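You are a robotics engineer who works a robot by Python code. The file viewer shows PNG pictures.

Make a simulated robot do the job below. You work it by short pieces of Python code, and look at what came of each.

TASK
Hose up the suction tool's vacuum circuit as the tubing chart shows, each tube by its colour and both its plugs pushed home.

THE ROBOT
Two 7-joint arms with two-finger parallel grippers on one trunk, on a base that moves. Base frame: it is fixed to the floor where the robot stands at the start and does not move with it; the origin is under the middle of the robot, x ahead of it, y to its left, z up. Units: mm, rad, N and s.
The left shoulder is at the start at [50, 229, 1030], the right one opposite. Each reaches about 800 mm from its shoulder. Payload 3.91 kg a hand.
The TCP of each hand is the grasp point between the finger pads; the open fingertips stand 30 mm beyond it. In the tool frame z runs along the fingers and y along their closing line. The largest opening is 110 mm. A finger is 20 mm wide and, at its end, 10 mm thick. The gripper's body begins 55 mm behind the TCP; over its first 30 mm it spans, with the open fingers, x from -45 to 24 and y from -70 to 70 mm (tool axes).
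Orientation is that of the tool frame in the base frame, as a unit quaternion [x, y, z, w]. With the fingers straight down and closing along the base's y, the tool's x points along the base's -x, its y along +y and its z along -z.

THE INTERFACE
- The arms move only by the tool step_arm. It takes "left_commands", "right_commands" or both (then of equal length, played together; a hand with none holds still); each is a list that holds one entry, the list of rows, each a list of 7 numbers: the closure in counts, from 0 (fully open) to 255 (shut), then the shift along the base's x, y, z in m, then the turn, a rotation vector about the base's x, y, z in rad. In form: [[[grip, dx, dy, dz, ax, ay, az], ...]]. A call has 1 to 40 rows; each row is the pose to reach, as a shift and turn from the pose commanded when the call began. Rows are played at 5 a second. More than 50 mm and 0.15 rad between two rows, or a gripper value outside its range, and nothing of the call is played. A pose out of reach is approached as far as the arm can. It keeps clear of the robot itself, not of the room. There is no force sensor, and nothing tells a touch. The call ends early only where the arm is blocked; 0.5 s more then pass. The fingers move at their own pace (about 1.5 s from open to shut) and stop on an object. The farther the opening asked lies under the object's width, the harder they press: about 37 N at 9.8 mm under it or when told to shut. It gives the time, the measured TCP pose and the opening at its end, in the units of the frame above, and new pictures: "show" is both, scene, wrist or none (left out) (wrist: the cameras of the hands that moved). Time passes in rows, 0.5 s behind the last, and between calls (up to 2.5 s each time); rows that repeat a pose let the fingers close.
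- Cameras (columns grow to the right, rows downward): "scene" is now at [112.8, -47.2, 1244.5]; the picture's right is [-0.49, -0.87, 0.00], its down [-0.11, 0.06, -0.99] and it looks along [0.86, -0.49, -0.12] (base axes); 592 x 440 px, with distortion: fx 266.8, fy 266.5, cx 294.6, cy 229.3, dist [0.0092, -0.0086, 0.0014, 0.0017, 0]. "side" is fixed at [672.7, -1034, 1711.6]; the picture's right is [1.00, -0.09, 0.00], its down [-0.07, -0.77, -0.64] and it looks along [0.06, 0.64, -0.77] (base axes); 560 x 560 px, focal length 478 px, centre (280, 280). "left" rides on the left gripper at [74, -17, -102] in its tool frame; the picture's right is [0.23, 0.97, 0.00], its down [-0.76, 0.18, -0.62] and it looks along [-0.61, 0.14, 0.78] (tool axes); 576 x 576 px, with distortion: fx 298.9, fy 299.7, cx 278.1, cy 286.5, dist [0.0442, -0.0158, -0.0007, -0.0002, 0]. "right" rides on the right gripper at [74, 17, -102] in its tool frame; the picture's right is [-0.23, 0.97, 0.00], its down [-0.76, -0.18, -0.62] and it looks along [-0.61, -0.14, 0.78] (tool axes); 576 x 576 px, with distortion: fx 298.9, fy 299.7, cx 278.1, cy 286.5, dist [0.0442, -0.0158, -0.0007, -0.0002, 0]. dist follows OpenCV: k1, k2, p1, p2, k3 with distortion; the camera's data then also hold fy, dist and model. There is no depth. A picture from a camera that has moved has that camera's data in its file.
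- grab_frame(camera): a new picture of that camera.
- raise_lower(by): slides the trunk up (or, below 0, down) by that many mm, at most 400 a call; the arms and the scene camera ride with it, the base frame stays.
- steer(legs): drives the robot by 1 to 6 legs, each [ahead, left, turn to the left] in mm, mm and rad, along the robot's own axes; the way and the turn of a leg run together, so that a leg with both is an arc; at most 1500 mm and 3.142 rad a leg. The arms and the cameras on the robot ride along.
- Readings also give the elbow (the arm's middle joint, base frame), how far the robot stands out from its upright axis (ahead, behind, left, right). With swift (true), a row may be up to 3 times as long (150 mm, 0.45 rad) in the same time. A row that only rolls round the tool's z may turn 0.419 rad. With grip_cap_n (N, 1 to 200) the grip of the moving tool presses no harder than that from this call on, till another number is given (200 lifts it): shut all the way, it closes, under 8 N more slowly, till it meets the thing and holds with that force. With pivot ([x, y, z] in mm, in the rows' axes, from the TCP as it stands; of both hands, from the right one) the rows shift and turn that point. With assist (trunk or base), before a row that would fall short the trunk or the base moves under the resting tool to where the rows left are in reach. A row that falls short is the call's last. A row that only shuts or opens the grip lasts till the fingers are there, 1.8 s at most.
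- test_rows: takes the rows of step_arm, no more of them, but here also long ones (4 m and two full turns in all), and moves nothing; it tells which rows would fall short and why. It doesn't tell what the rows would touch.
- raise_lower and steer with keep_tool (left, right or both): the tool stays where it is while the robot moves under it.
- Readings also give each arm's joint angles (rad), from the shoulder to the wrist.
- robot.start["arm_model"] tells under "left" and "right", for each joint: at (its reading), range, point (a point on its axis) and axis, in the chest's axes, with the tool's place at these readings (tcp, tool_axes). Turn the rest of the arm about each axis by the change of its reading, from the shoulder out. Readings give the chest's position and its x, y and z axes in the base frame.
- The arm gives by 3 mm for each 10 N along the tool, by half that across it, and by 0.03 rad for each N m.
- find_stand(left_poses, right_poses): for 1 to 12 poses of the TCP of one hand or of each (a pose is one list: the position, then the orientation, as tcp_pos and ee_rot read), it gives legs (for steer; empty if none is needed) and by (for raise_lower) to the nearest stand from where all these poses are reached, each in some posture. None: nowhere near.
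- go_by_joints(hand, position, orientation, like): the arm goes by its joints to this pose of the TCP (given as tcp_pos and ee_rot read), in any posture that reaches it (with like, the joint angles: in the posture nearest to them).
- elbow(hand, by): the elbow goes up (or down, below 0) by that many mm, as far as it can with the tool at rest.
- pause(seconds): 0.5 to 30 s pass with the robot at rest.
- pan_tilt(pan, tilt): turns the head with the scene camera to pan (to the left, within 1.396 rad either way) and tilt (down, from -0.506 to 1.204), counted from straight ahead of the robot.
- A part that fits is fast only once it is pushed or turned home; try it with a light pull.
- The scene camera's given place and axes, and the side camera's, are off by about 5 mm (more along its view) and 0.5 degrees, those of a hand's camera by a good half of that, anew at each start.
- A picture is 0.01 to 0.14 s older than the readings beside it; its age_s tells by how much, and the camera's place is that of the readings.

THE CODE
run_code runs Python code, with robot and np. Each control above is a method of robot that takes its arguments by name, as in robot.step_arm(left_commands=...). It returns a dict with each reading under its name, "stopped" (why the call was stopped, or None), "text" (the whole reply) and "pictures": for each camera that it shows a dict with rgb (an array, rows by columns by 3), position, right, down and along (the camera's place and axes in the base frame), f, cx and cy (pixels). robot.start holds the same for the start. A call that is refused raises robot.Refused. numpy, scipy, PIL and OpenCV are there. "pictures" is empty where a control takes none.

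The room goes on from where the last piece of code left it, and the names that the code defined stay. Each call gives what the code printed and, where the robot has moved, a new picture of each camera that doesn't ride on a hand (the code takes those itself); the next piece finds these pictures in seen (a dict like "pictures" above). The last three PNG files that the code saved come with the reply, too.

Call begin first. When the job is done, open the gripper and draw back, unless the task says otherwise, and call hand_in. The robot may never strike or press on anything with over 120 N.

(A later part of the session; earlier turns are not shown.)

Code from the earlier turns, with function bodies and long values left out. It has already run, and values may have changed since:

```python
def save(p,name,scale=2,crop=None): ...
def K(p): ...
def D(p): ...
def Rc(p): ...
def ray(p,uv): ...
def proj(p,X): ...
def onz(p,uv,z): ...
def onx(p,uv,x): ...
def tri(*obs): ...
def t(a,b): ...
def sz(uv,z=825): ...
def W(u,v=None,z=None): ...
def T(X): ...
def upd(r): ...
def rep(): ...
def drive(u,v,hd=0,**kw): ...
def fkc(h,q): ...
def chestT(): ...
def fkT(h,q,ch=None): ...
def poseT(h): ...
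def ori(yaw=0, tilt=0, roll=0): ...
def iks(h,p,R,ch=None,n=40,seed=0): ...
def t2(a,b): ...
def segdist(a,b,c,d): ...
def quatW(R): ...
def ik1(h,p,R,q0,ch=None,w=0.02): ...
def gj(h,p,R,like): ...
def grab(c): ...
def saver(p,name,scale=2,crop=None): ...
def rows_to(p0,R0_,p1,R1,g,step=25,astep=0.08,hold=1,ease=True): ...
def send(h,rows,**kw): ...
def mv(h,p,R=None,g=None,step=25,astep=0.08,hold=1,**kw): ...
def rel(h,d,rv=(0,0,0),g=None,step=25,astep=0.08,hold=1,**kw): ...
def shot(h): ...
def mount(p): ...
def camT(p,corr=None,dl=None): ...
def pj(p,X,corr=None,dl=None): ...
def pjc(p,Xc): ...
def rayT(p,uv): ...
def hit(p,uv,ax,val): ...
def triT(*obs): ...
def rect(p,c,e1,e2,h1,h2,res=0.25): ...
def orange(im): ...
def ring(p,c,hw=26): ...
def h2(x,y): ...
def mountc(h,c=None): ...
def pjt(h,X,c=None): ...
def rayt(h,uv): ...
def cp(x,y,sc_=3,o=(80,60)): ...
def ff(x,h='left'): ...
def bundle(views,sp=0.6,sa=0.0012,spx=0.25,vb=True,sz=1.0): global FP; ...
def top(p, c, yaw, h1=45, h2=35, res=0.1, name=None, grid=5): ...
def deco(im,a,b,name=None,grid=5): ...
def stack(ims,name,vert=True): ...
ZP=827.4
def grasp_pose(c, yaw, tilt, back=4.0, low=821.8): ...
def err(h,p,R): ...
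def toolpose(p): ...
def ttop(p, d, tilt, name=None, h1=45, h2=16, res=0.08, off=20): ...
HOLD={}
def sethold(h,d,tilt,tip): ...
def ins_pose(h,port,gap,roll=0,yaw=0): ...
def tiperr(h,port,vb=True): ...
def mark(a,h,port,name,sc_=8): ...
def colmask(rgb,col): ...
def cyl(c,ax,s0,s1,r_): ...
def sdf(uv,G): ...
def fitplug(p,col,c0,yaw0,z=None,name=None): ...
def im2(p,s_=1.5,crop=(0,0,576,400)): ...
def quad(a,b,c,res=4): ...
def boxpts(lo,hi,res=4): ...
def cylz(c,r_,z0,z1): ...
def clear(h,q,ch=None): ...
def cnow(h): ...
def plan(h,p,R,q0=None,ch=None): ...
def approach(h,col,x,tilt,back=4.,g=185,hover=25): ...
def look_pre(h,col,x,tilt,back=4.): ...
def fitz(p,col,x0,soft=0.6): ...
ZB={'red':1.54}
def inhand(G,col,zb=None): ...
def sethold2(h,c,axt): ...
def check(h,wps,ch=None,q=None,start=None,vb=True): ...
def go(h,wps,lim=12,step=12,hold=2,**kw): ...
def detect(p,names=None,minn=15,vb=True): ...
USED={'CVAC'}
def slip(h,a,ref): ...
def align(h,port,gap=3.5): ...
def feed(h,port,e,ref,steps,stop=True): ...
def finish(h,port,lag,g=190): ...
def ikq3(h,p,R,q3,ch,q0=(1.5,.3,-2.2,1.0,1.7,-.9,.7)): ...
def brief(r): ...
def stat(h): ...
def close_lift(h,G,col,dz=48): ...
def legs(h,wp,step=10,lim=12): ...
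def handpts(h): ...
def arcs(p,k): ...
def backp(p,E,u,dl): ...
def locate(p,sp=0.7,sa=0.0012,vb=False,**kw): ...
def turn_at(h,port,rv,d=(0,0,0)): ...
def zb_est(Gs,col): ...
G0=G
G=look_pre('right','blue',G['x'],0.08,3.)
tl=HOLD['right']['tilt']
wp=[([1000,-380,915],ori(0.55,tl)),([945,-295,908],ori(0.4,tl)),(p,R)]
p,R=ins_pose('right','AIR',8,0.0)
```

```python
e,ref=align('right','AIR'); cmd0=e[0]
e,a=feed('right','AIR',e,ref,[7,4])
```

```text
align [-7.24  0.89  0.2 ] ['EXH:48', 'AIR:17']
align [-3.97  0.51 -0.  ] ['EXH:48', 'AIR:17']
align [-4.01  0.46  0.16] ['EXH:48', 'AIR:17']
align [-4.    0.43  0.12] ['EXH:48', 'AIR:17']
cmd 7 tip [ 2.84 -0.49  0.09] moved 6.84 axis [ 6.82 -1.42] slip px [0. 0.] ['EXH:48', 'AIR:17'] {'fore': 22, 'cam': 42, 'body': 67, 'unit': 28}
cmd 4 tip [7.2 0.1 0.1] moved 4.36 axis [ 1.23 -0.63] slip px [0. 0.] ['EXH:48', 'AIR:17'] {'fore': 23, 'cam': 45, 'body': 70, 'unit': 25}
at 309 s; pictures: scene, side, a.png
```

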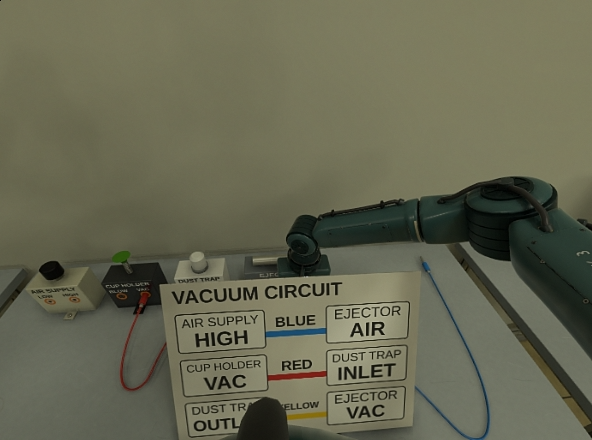

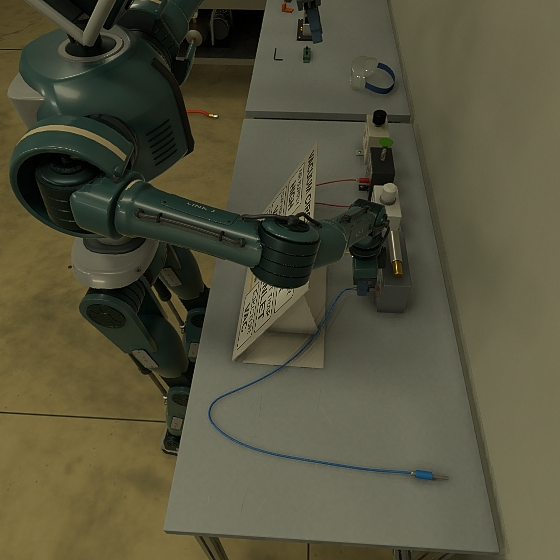

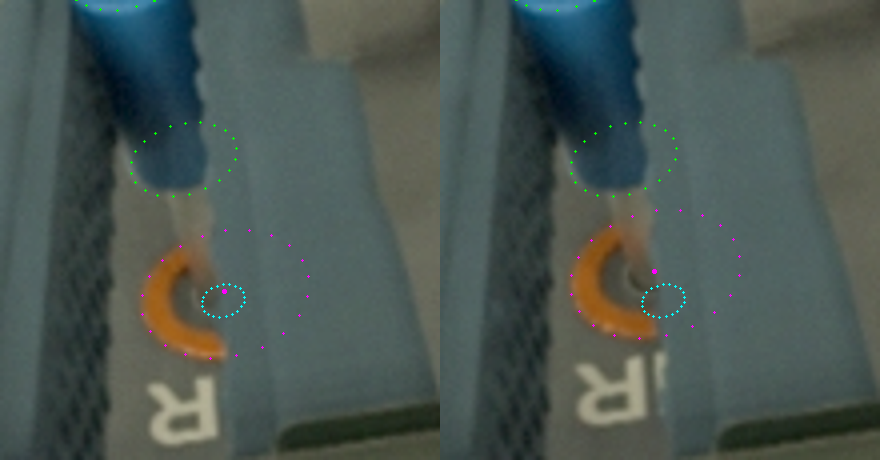

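```python
turn_at('right','AIR',[0,-0.007,0],[5,0,0]); e,ax,a=tiperr('right','AIR')
e,a=feed('right','AIR',e,ref,[7,7,5,3,2,2,2,2])
```

```text
arcs ['EXH:48', 'AIR:17'] dl [ 0.58 -1.53  0.83] [ 0.   -0.28 -0.4 ] rms mm 0.16
tip-port [10.4  -0.11  0.15] axis mrad [4.02 6.86] by reading [12.01 -1.02 -0.23]
cmd 7 tip [17.22 -0.12  0.28] moved 6.82 axis [0.12 1.01] slip px [0.2 0. ] ['EXH:48', 'AIR:17'] {'fore': 27, 'cam': 53, 'body': 78, 'unit': 19}
cmd 7 tip [21.29 -0.25  0.39] moved 4.07 axis [3.68 0.26] slip px [0. 0.] ['EXH:48', 'AIR:15'] {'fore': 28, 'cam': 57, 'body': 83, 'unit': 15}
cmd 5 tip [25.75 -0.33  0.78] moved 4.46 axis [ 3.57 -1.99] slip px [0.2 0. ] ['EXH:48'] {'fore': 29, 'cam': 62, 'body': 87, 'unit': 10}
cmd 3 tip [28.66 -0.5   1.18] moved 2.91 axis [-0.87 -1.87] slip px [0. 0.] ['EXH:48'] {'fore': 31, 'cam': 66, 'body': 91, 'unit': 5}
cmd 2 tip [29.25 -0.22  0.58] moved 0.6 axis [ 2.73 -3.98] slip px [ 0.  -0.2] ['EXH:48'] {'fore': 30, 'cam': 64, 'body': 90, 'unit': 7}
cmd 2 tip [29.7  -0.02 -0.13] moved 0.44 axis [  3.69 -13.33] slip px [ 0.  -0.2] ['EXH:48'] {'fore': 30, 'cam': 66, 'body': 93, 'unit': 7}
at 318 s; pictures: scene, side, a.png
```

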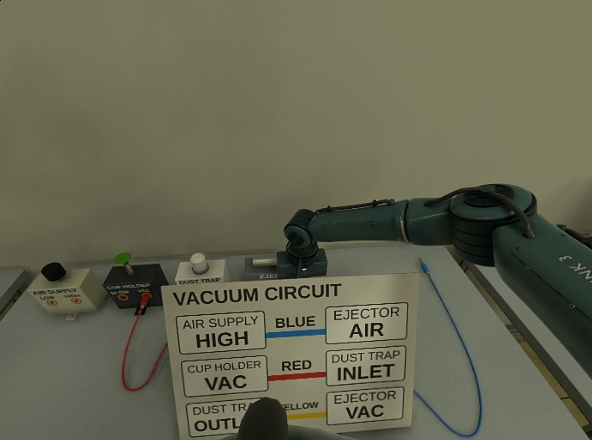

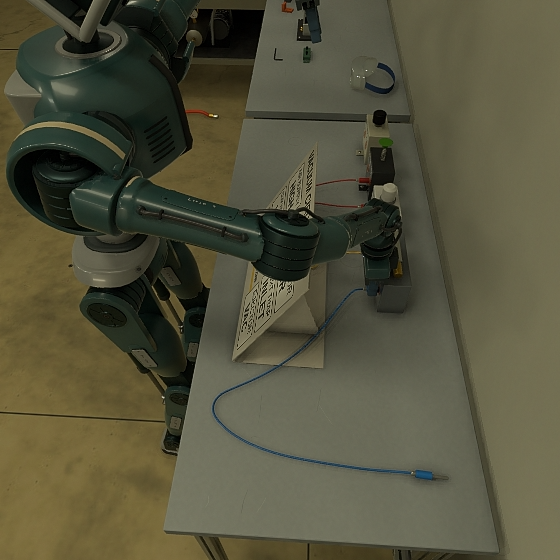

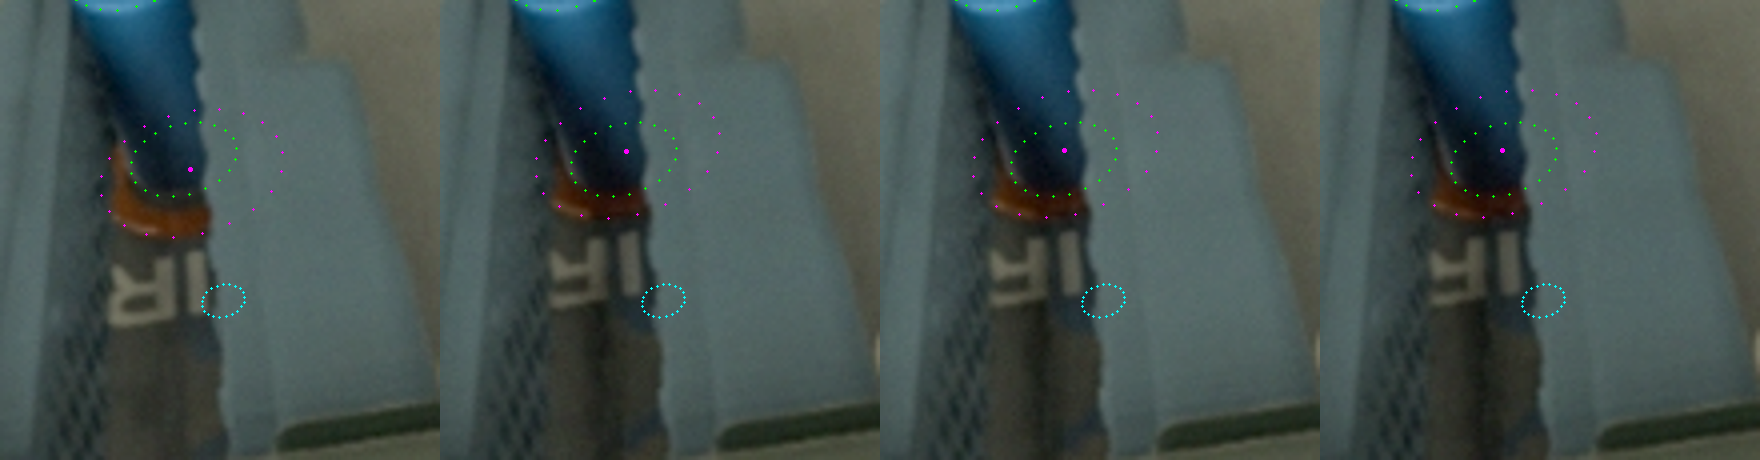

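```python
h='right'
rel(h,[-10,0,0],step=2.5,hold=2); print('pull',tiperr(h,'AIR',False)[0])
rel(h,[1.5,0,0],step=2,hold=1); rel(h,[0,0,0],g=190,hold=3); USED.add('AIR'); e,ax,a=tiperr(h,'AIR'); mark(a,h,'AIR','a.png')
t_,R=poseT('right')
ok=legs('right',[(t_+[-8,0,42],R),([975,-340,960],ori(0.3,0.05)),([1010,-470,980],ori(0.0,0.15))],step=14)
if ok:
    r=drive(446,-335); rep()
    go('right',[([1012,-628,935],ori(-0.08,0.2))],step=18,hold=3)
    b=shot('right'); save(b,'b.png',2)
```

```text
pull [29.25 -0.18  0.55]
arcs ['EXH:48'] dl [0.08 0.31 1.31] [ 0.2  -0.29  0.16] rms mm 0.12
tip-port [29.01 -0.26  0.86] axis mrad [3.49 6.33] by reading [30.57  0.23 -1.22]
path {'fore': 39, 'cam': 38, 'body': 75, 'unit': 9} 0
now {'fore': 55, 'cam': 39, 'body': 75, 'unit': 13} [1.504, 0.286, -1.953, 1.321, 1.52, -1.122, 1.075]
path {'fore': 59, 'cam': 37, 'body': 78, 'unit': 13} 0
now {'fore': 76, 'cam': 35, 'body': 91, 'unit': 44} [1.559, 0.524, -1.944, 1.41, 1.592, -1.155, 0.59]
path {'fore': 77, 'cam': 38, 'body': 94, 'unit': 60} 0
now {'fore': 115, 'cam': 66, 'body': 125, 'unit': 117} [1.585, 0.757, -1.946, 1.333, 1.583, -1.091, 0.599]
left T [ 834.19   11.03 1260.5 ] gap 28.5 q [2.028, 1.328, -1.478, 2.04, 1.747, -1.81, 0.738] elb [ 583.28  189.89 1313.1 ]
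right T [1018.29 -629.73  979.4 ] gap 28.5 q [1.585, 0.757, -1.946, 1.333, 1.581, -1.091, 0.599] elb [ 739.35 -760.69 1268.3 ]
base [ 449.72 -337.07] 0.005 chest [ 449.85 -335.23 1272.8 ] out [602.0, 295.0, 588.0, 498.0] trunk [-493.0, 10.0] t 328.5
path {'fore': 199, 'cam': 180, 'body': 203, 'unit': 113} 0
now {'fore': 199, 'cam': 181, 'body': 204, 'unit': 119} [1.504, 0.754, -1.969, 1.354, 1.464, -0.976, 0.756]
at 330 s; pictures: scene, side, a.png, b.png
```

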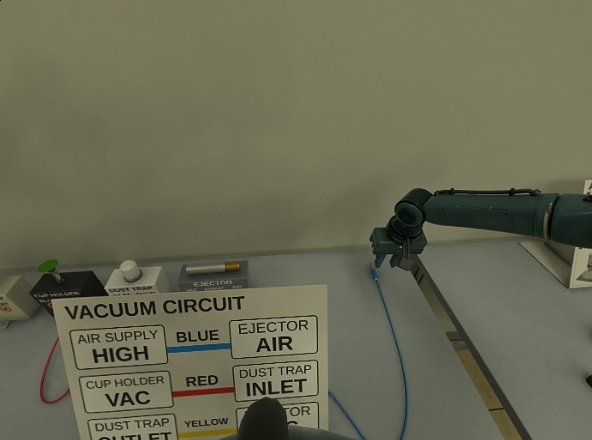

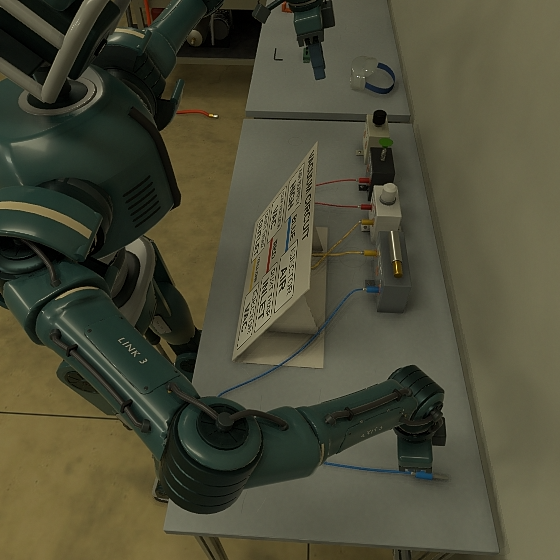

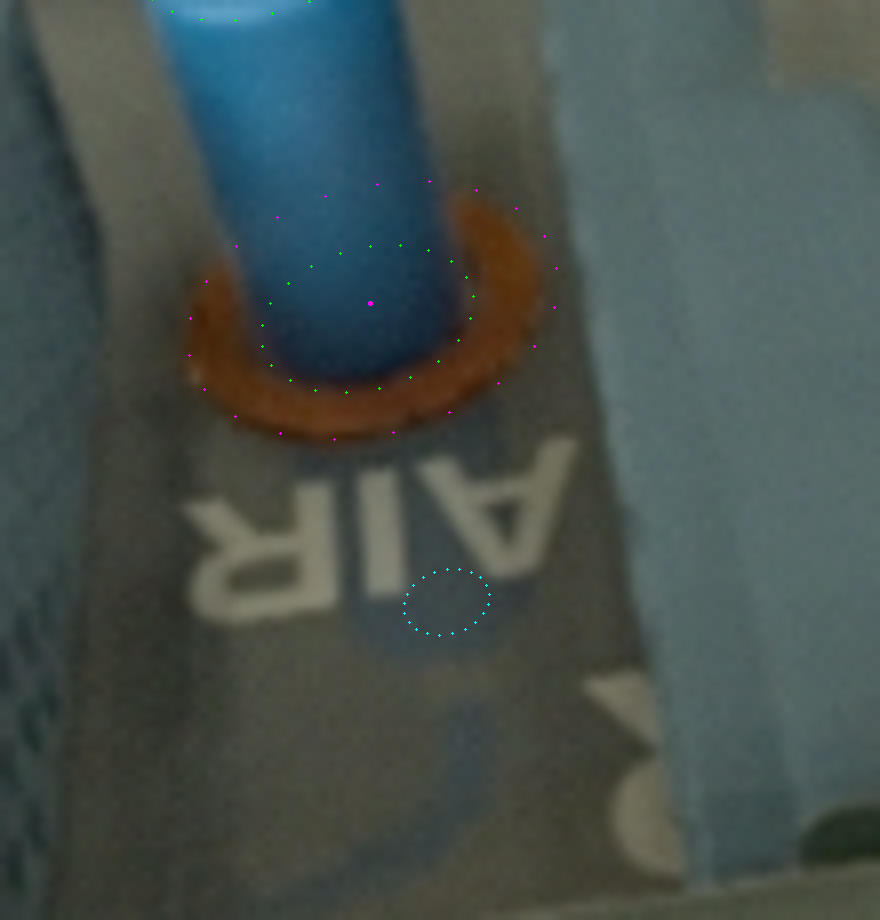

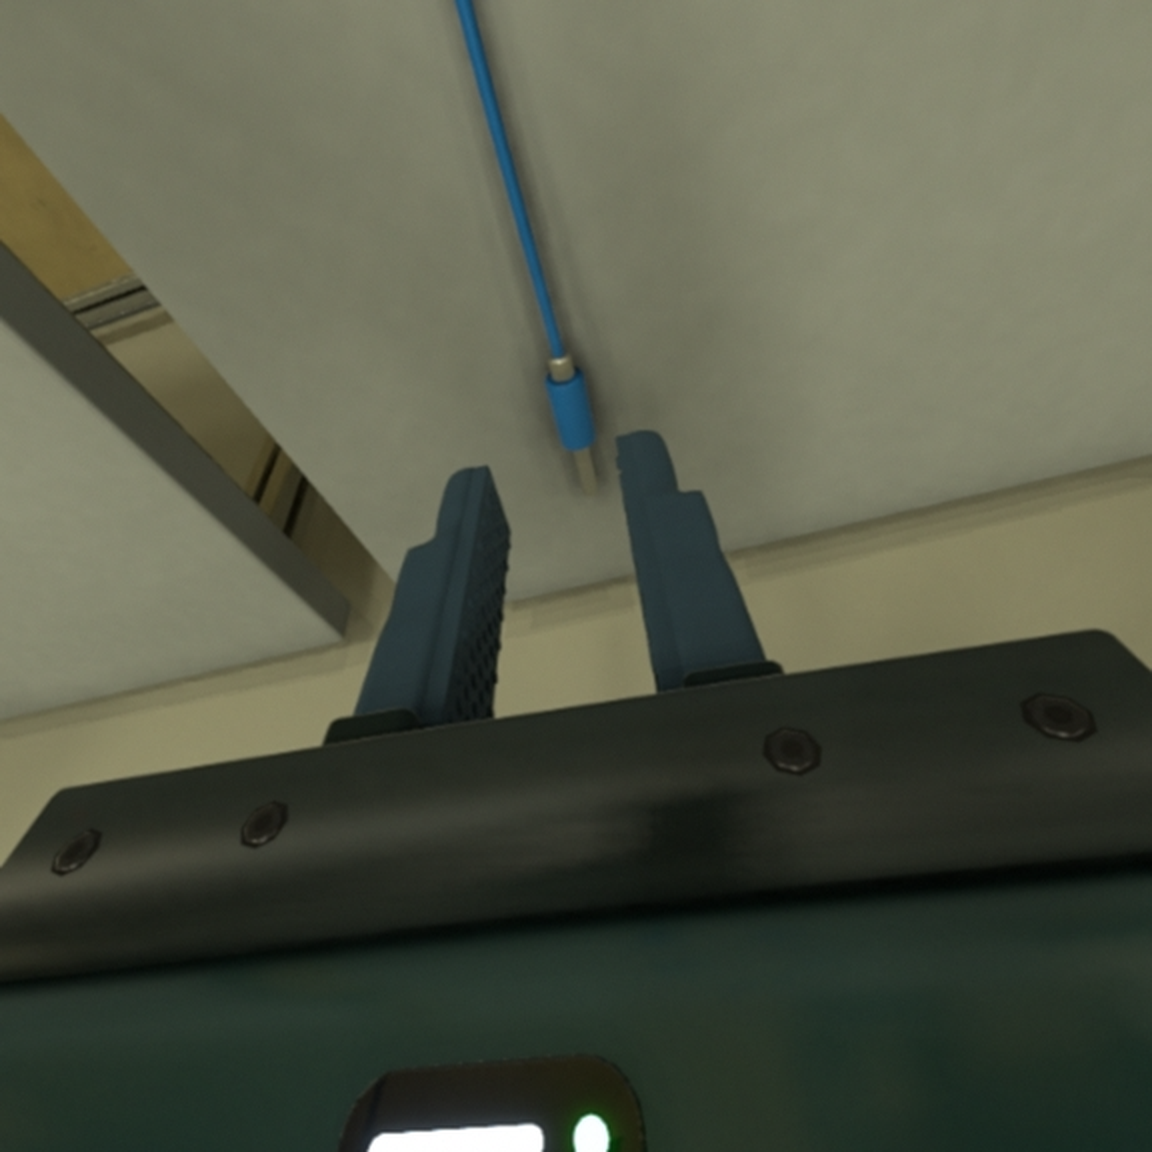

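```python
c=hit(b,h2(570,410),2,ZP); b2=fitplug(b,'blue',c,-0.08); print(b2)
G0=approach('right','blue',b2,0.2,4.); stat('right')
rel('right',0.7*G0['togo']*[1,1,0]+[0,0,0.35*(G0['togo'][2]*2-(G0['a']['tcp'][2]-toolpose(G0['a'])[0][2]))],hold=3)
G=look_pre('right','blue',G0['x'],0.2,4.)
zb=zb_est([G0,G],'blue'); print(inhand(G0,'blue',zb)[0],inhand(G,'blue',zb)[0])
ttop(G['a'],G['d'],0.2,'a.png')
```

```text
[1051.13 -631.41   -0.09]
plug [1050.7  -631.82   -0.09] corr [ -1.42  -0.36 -23.33] [ 4.17  1.41 -3.81] {'fore': 208, 'cam': 214, 'body': 237, 'unit': 87}
in tool: centre [-4.11  1.72 27.64] axis [-981.09    2.22  193.53] | to go [ 0.32  1.81 -0.63] reading z err 1.61 rings 0
[1042.12 -631.53  854.7 ] q [1.293, 0.567, -1.923, 0.958, 1.55, -0.855, 0.562] chest z 1276.4 {'fore': 206, 'cam': 222, 'body': 244, 'unit': 89}
in tool: centre [-4.22 -0.41 26.56] axis [-981.19    6.65  192.91] | to go [ 0.03 -0.34  0.44] reading z err -0.49 rings 0
bias samples [6.69 5.71 6.68 6.73]
[-4.33  1.69 27.93] [-4.42 -0.44 26.83]
at 334 s; pictures: scene, side, a.png
```

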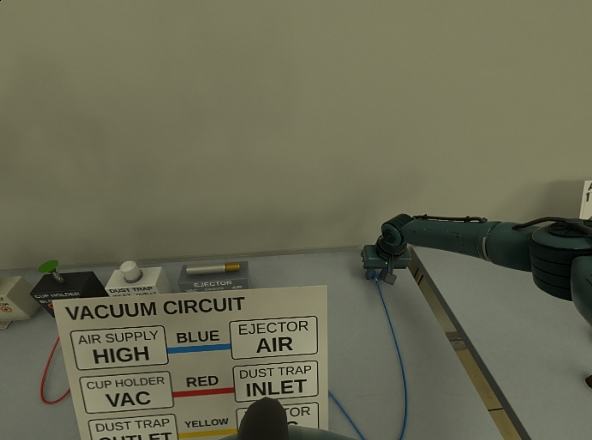

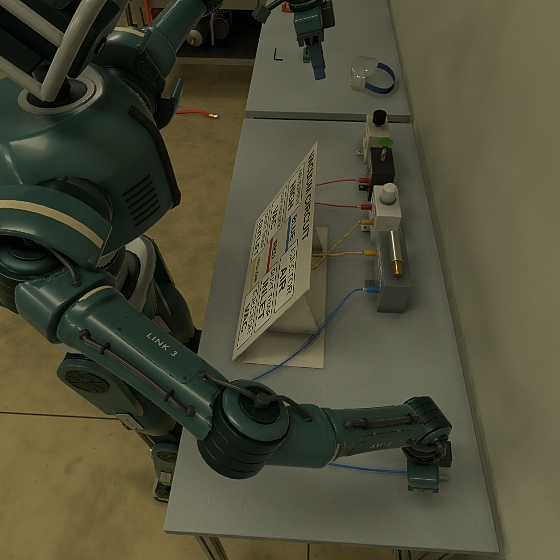

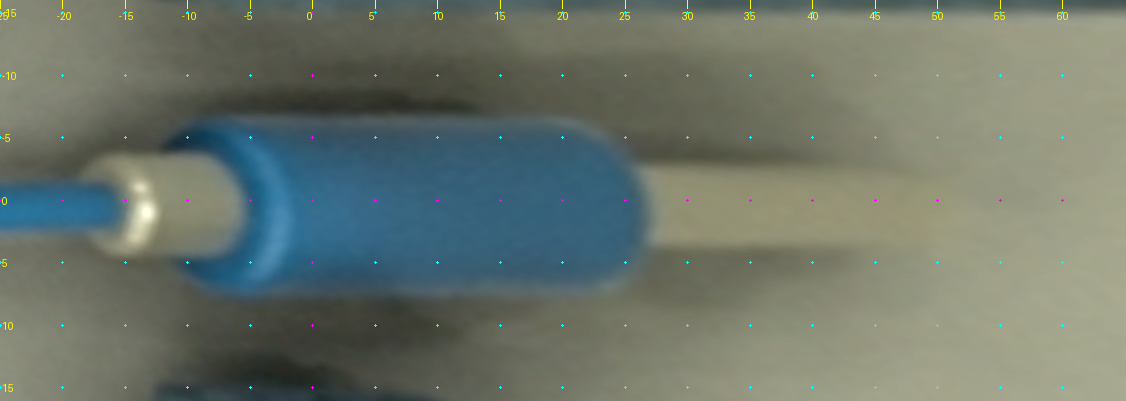

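```python
ZB['blue']=zb
b=close_lift('right',G,'blue',60)
H=HOLD['right']; sethold('right',H['d'],H['tilt'],H['L']+0.9); tl=H['tilt']
go('right',[([1025,-610,1030],ori(0,tl)),([965,-560,1175],ori(0,tl))],step=14); stat('right')
```

```text
hold d 25.96 tilt 0.1941 tip 47.61 y -0.44
12.1
[]
12.1
[1041.14 -629.05  914.9 ] q [1.445, 0.648, -1.953, 1.134, 1.552, -0.951, 0.644] chest z 1271.9 {'fore': 216, 'cam': 201, 'body': 231, 'unit': 87}
path {'fore': 214, 'cam': 163, 'body': 172, 'unit': 92} 0
now {'fore': 269, 'cam': 188, 'body': 175, 'unit': 167} [1.963, 0.799, -1.827, 1.686, 1.691, -1.447, 0.859]
[ 964.85 -560.15 1174.6 ] q [1.963, 0.799, -1.827, 1.686, 1.691, -1.447, 0.859] chest z 1272.5 {'fore': 269, 'cam': 188, 'body': 175, 'unit': 167}
at 342 s; pictures: scene, side, a.png
```

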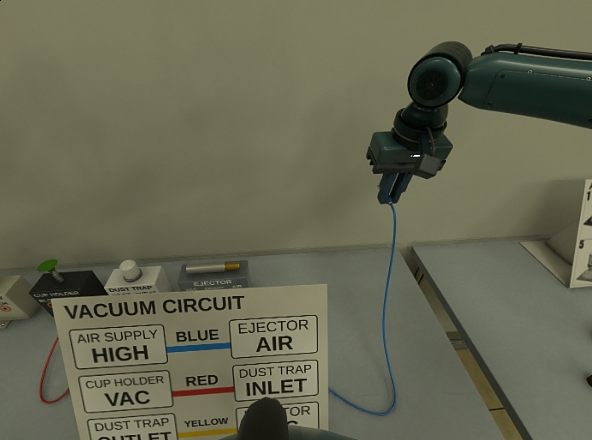

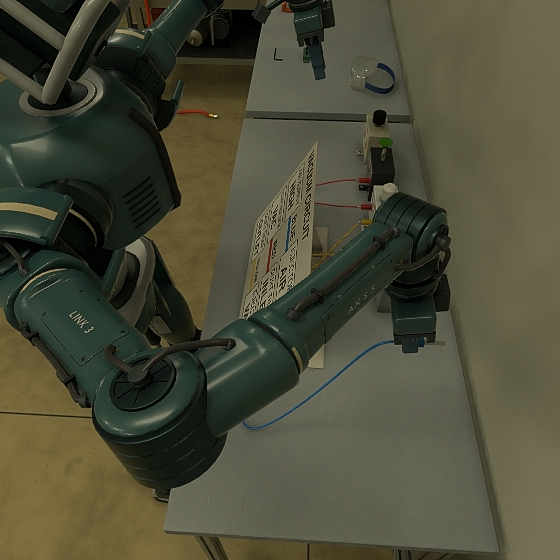

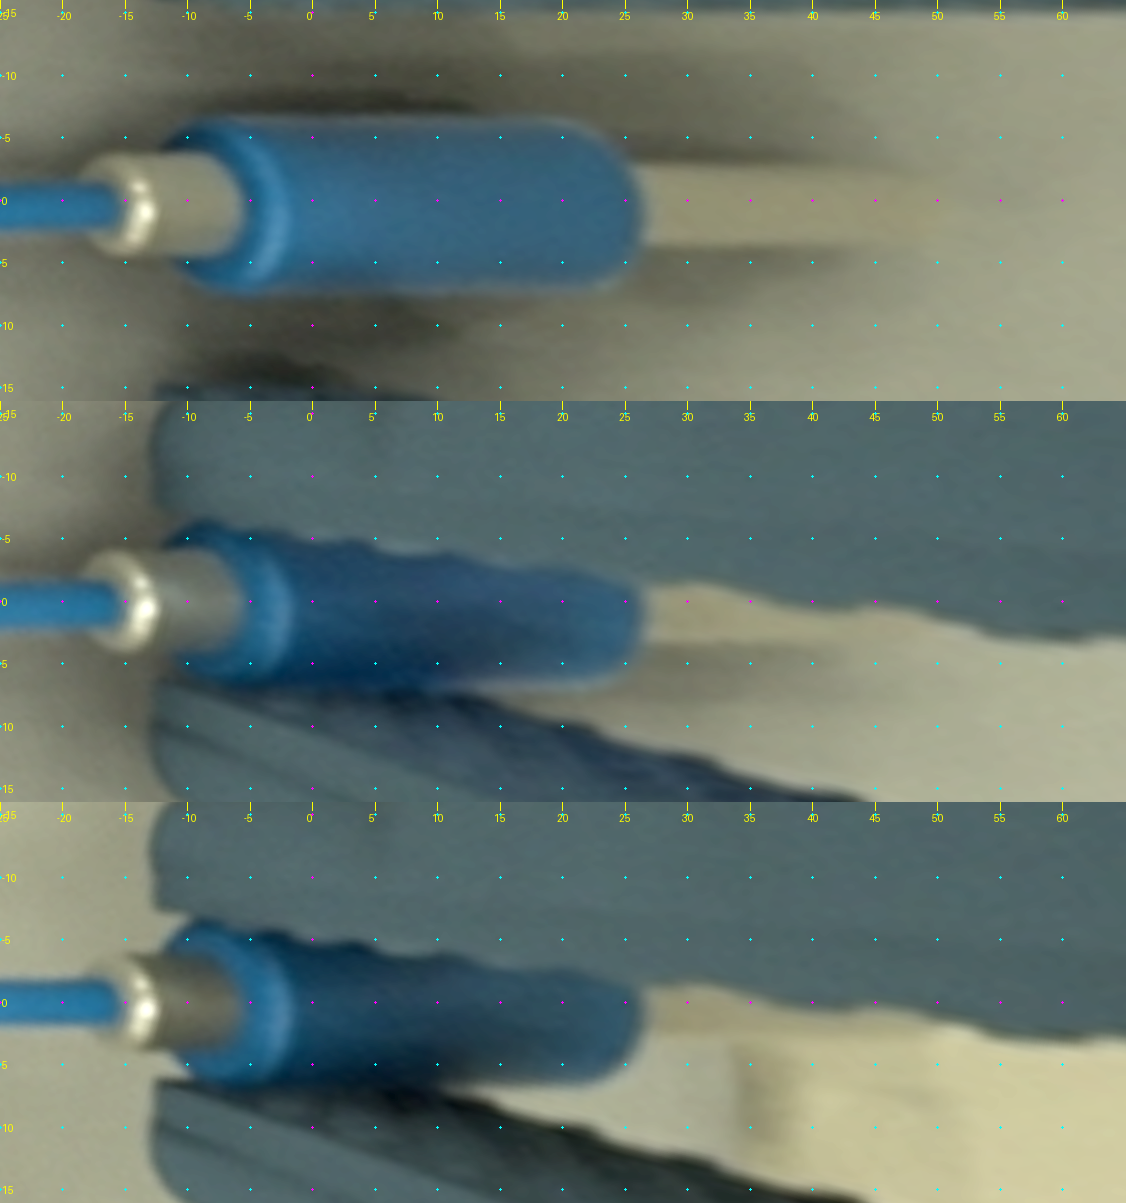

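```python
go('right',[([1045,-560,1250],ori(0,tl)),([1020,-420,1240],ori(0,tl))],step=14); stat('right')
s1=grab('side'); h1=grab('scene')
go('right',[([975,-380,1200],ori(0,tl))],step=14)
r=drive(436,-180); rep()
save(s1,'a.png',3,(160,200,500,520))
```

```text
path {'fore': 285, 'cam': 203, 'body': 191, 'unit': 86} 0
now {'fore': 293, 'cam': 235, 'body': 218, 'unit': 111} [1.981, 0.307, -1.747, 1.199, 1.808, -1.538, 0.871]
[1020.16 -419.15 1241.1 ] q [1.981, 0.307, -1.747, 1.199, 1.808, -1.538, 0.871] chest z 1271.8 {'fore': 293, 'cam': 235, 'body': 218, 'unit': 111}
path {'fore': 260, 'cam': 183, 'body': 157, 'unit': 122} 0
now {'fore': 259, 'cam': 182, 'body': 157, 'unit': 156} [1.957, 0.305, -1.773, 1.428, 1.775, -1.454, 1.093]
left T [ 820.25  163.54 1260.2 ] gap 28.5 q [2.026, 1.33, -1.478, 2.042, 1.745, -1.81, 0.738] elb [ 570.43  340.44 1315.1 ]
right T [ 962.02 -229.25 1196.1 ] gap 12.1 q [1.957, 0.3, -1.775, 1.424, 1.773, -1.461, 1.091] elb [ 765.12 -485.28 1384.4 ]
base [ 435.43 -183.6 ] -0.007 chest [ 436.1  -181.27 1273.  ] out [558.0, 295.0, 589.0, 367.0] trunk [-494.0, 9.0] t 351.7
at 352 s; pictures: scene, side, a.png
```

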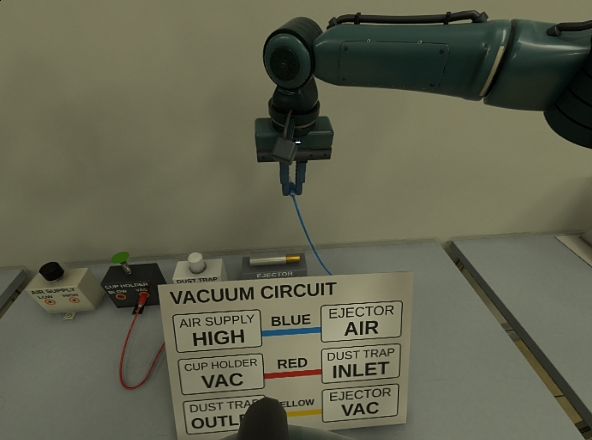

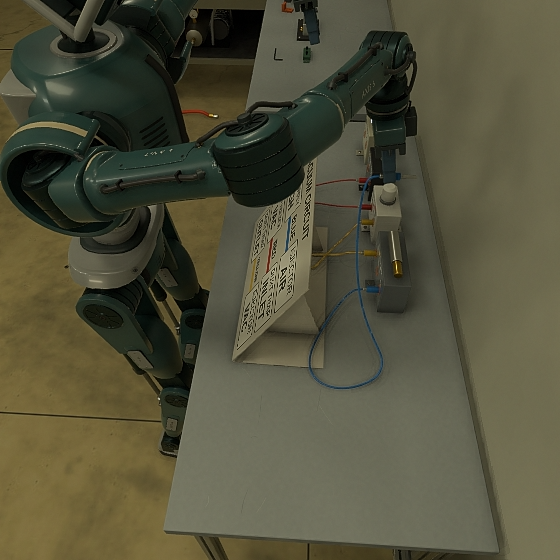

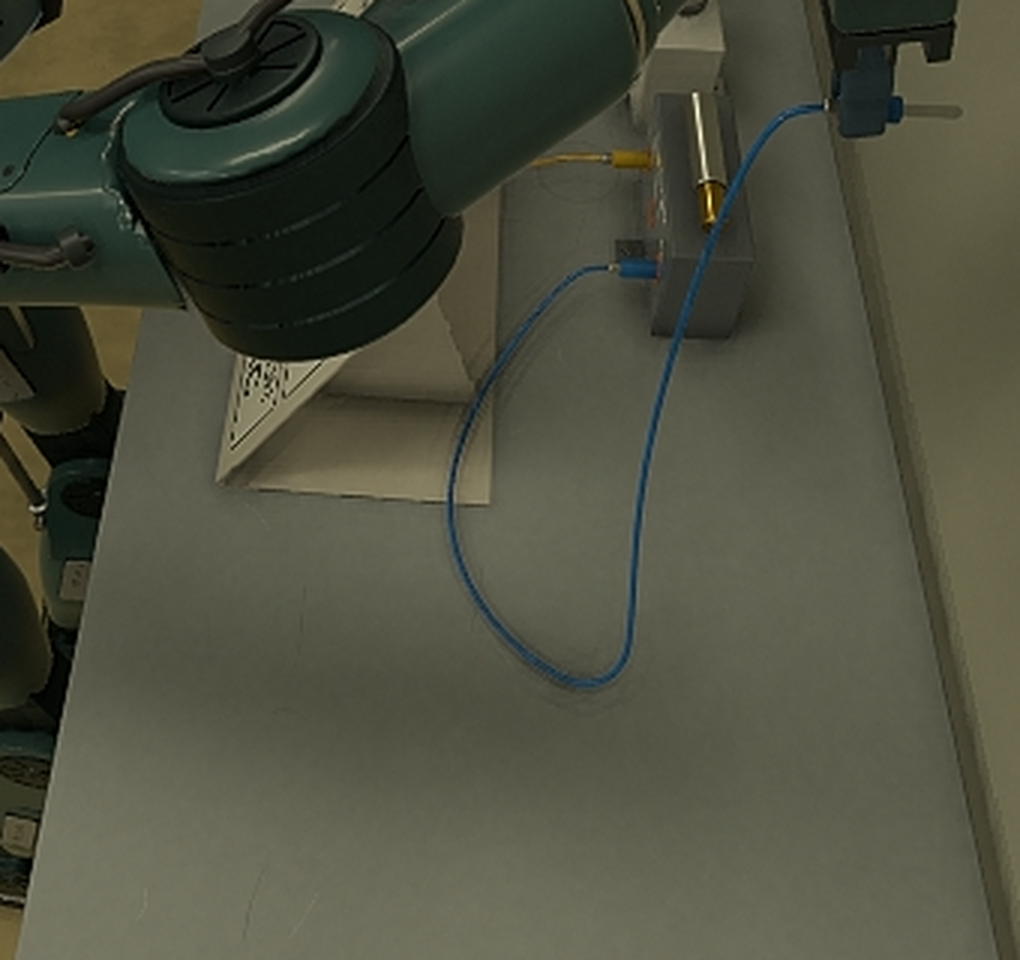

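```python
go('right',[([938,-200,1175],ori(0,tl))],step=14)
r=drive(420,20); rep()
save(grab('side'),'a.png',4,(260,100,480,420))
```

```text
path {'fore': 231, 'cam': 153, 'body': 108, 'unit': 177} 0
now {'fore': 230, 'cam': 153, 'body': 106, 'unit': 195} [1.934, 0.26, -1.775, 1.508, 1.745, -1.421, 1.216]
left T [ 801.52  370.54 1259.6 ] gap 28.5 q [2.026, 1.33, -1.478, 2.042, 1.745, -1.81, 0.738] elb [ 551.61  550.76 1316.1 ]
right T [ 919.1     7.11 1176.4 ] gap 12.1 q [1.934, 0.262, -1.775, 1.508, 1.745, -1.421, 1.216] elb [ 755.27 -263.91 1375.3 ]
base [422.5   26.59] 0.004 chest [ 420.07   23.9  1272.9 ] out [533.0, 295.0, 589.0, 353.0] trunk [-494.0, 9.0] t 355.9
at 356 s; pictures: scene, side, a.png
```

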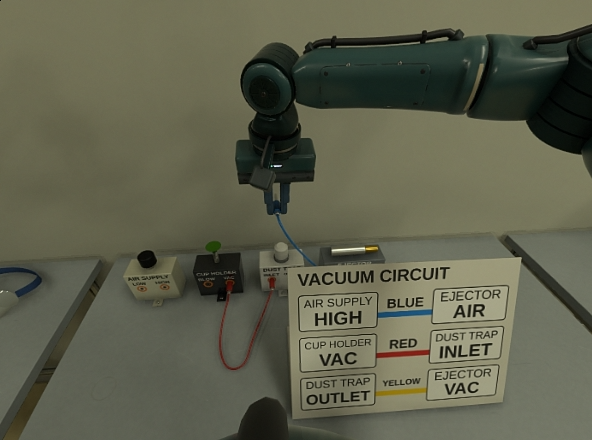

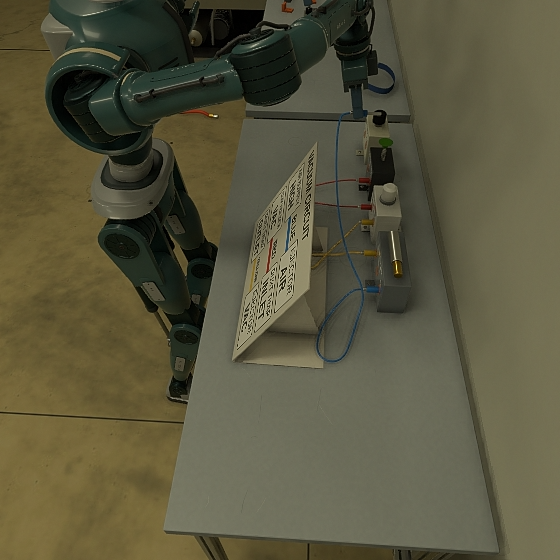

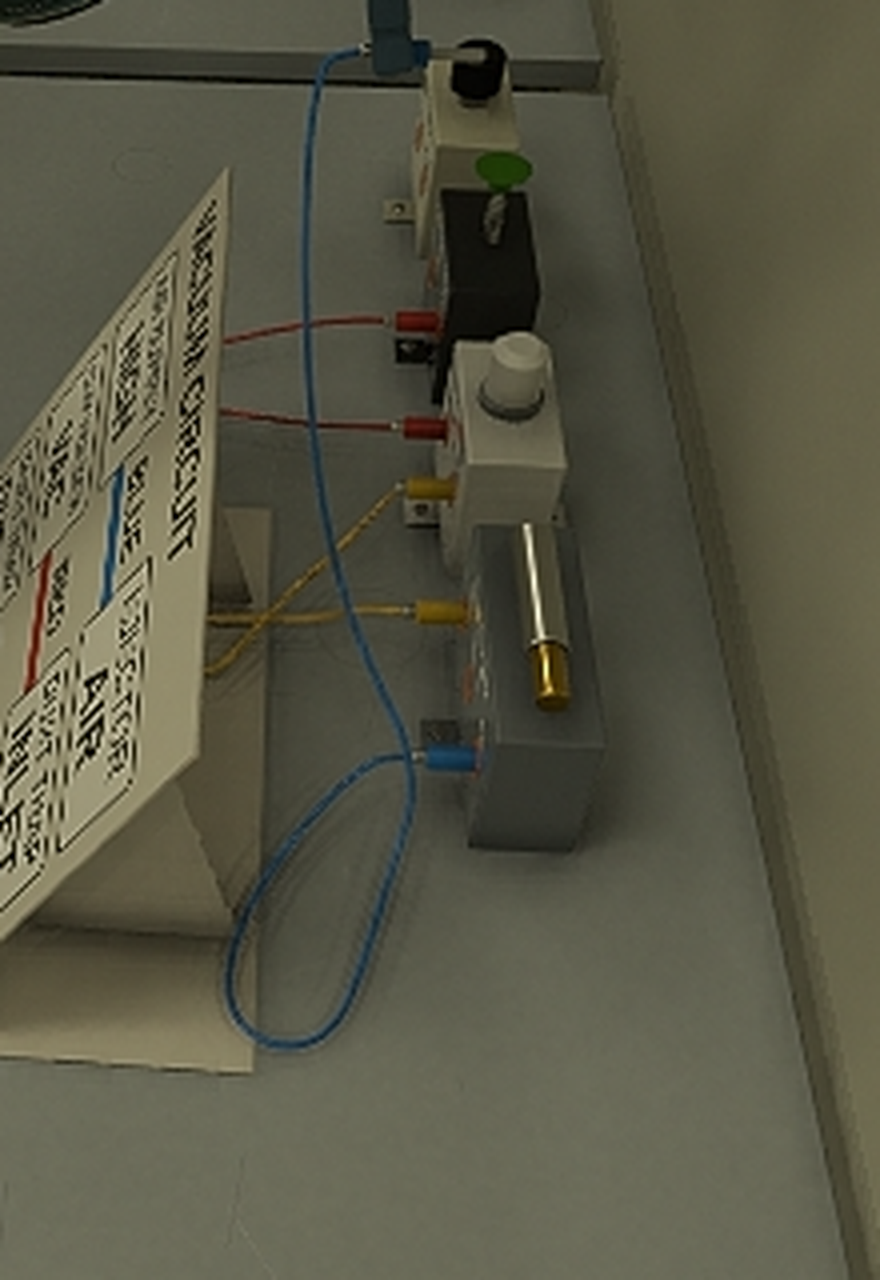

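```python
r=drive(418,140); rep()
t_,R=poseT('right')
go('right',[([925,t_[1]+15,1075],ori(0,tl))],step=14); stat('right')
r=drive(415,245); rep(); stat('right')
p,R=ins_pose('right','HIGH',9,0.2)
wp=[([925,265,970],ori(0,tl,0.1)),(p,R)]
print(check('right',wp)); print(plan('right',*ins_pose('right','HIGH',-30.3,0.2),[1.35,-.1,-1.9,.9,1.7,-.9,1]))
save(grab('side'),'a.png',4,(260,100,480,420))
```

```text
left T [ 799.2  480.4 1259.7] gap 28.5 q [2.026, 1.33, -1.478, 2.042, 1.745, -1.81, 0.738] elb [ 548.47  657.97 1315.6 ]
right T [ 914.76  115.55 1175.1 ] gap 12.1 q [1.934, 0.262, -1.775, 1.508, 1.745, -1.421, 1.216] elb [ 753.18 -157.66 1381.  ]
base [414.64 132.9 ] 0.003 chest [ 415.56  134.15 1273.3 ] out [533.0, 295.0, 589.0, 353.0] trunk [-494.0, 9.0] t 357.9
path {'fore': 155, 'cam': 149, 'body': 91, 'unit': 97} 0
now {'fore': 153, 'cam': 148, 'body': 91, 'unit': 95} [1.768, 0.197, -1.878, 1.466, 1.607, -1.264, 1.264]
[ 925.68  129.82 1073.4 ] q [1.768, 0.197, -1.878, 1.466, 1.607, -1.264, 1.264] chest z 1272.1 {'fore': 153, 'cam': 148, 'body': 91, 'unit': 95}
left T [ 801.37  585.87 1259.8 ] gap 28.5 q [2.028, 1.328, -1.478, 2.04, 1.747, -1.812, 0.738] elb [ 552.59  765.96 1316.8 ]
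right T [ 926.31  236.08 1073.  ] gap 12.1 q [1.768, 0.195, -1.878, 1.464, 1.607, -1.265, 1.264] elb [ 767.08  -29.1  1327.  ]
base [415.42 247.67] -0.006 chest [ 417.33  243.   1273.6 ] out [543.0, 295.0, 589.0, 336.0] trunk [-493.0, 10.0] t 362.0
[ 926.31  236.08 1073.  ] q [1.768, 0.195, -1.878, 1.464, 1.607, -1.265, 1.264] chest z 1273.6 {'fore': 179, 'cam': 250, 'body': 187, 'unit': 103}
 to [925. 265. 970.] {'fore': 113, 'cam': 247, 'body': 187, 'unit': 60} q [ 1.56  0.13 -1.95  1.38  1.47 -1.04  1.31] e 0.0
 to [932.07 295.52 895.58] {'fore': 71, 'cam': 262, 'body': 207, 'unit': 47} q [ 1.38  0.04 -1.97  1.17  1.42 -0.87  1.25] e 0.0
({'fore': 71, 'cam': 247, 'body': 187, 'unit': 47}, 0)
(array([ 1.37, -0.04, -1.99,  0.93,  1.59, -0.85,  1.04]), np.float64(0.0), {'fore': 78, 'cam': 284, 'body': 249, 'unit': 8})
at 362 s; pictures: scene, side, a.png
```

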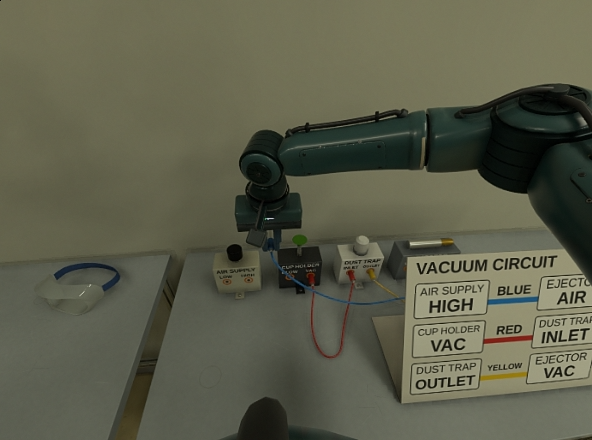

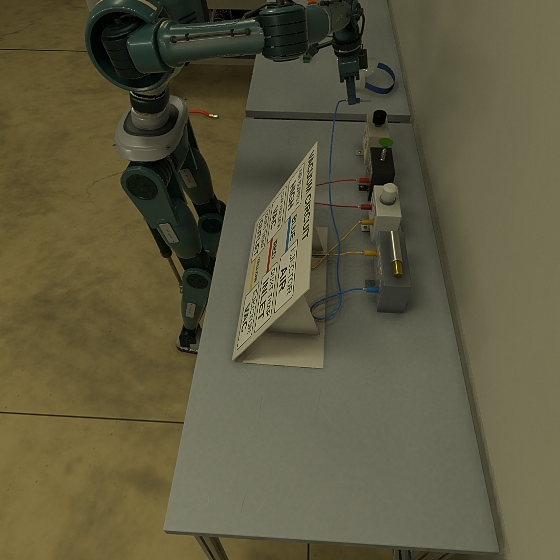

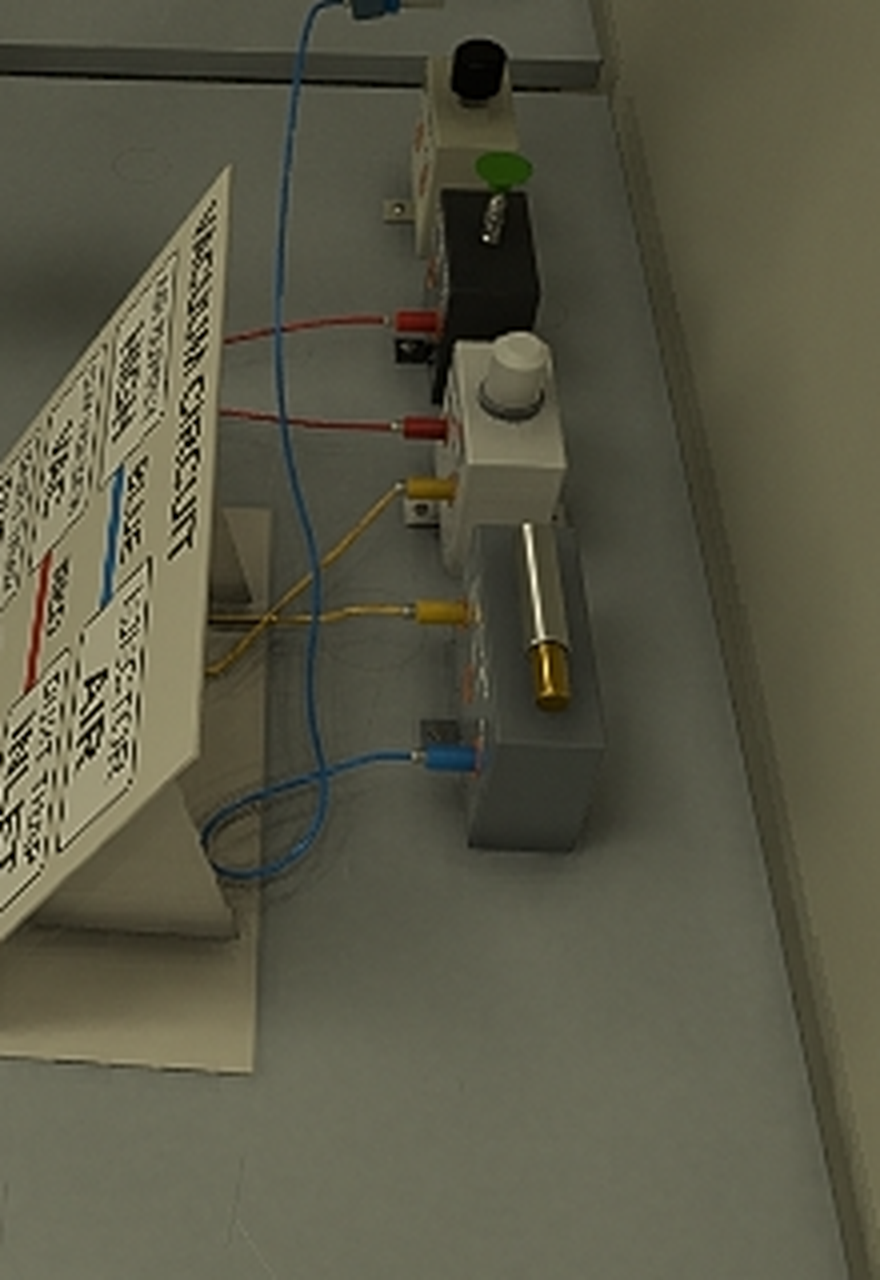

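```python
wp=[([925,250,960],ori(0,tl,0.1)),(p,R)]
if legs('right',wp):
    e,ax,a=tiperr('right','HIGH'); mark(a,'right','HIGH','a.png'); save(a,'b.png',2)
```

```text
path {'fore': 103, 'cam': 241, 'body': 183, 'unit': 56} 0
now {'fore': 101, 'cam': 243, 'body': 188, 'unit': 55} [1.553, 0.173, -1.953, 1.405, 1.442, -1.031, 1.307]
path {'fore': 69, 'cam': 252, 'body': 199, 'unit': 47} 0
now {'fore': 71, 'cam': 280, 'body': 237, 'unit': 47} [1.386, 0.037, -1.963, 1.159, 1.435, -0.88, 1.241]
arcs ['LOW:48', 'HIGH:16', 'BLOW:26'] dl [0.08 0.38 0.08] [0.85 0.   0.3 ] rms mm 0.11
tip-port [-9.54  0.54  0.16] axis mrad [ 1.37 -8.33] by reading [-9.76  0.73 -0.67]
at 367 s; pictures: scene, side, a.png, b.png
```

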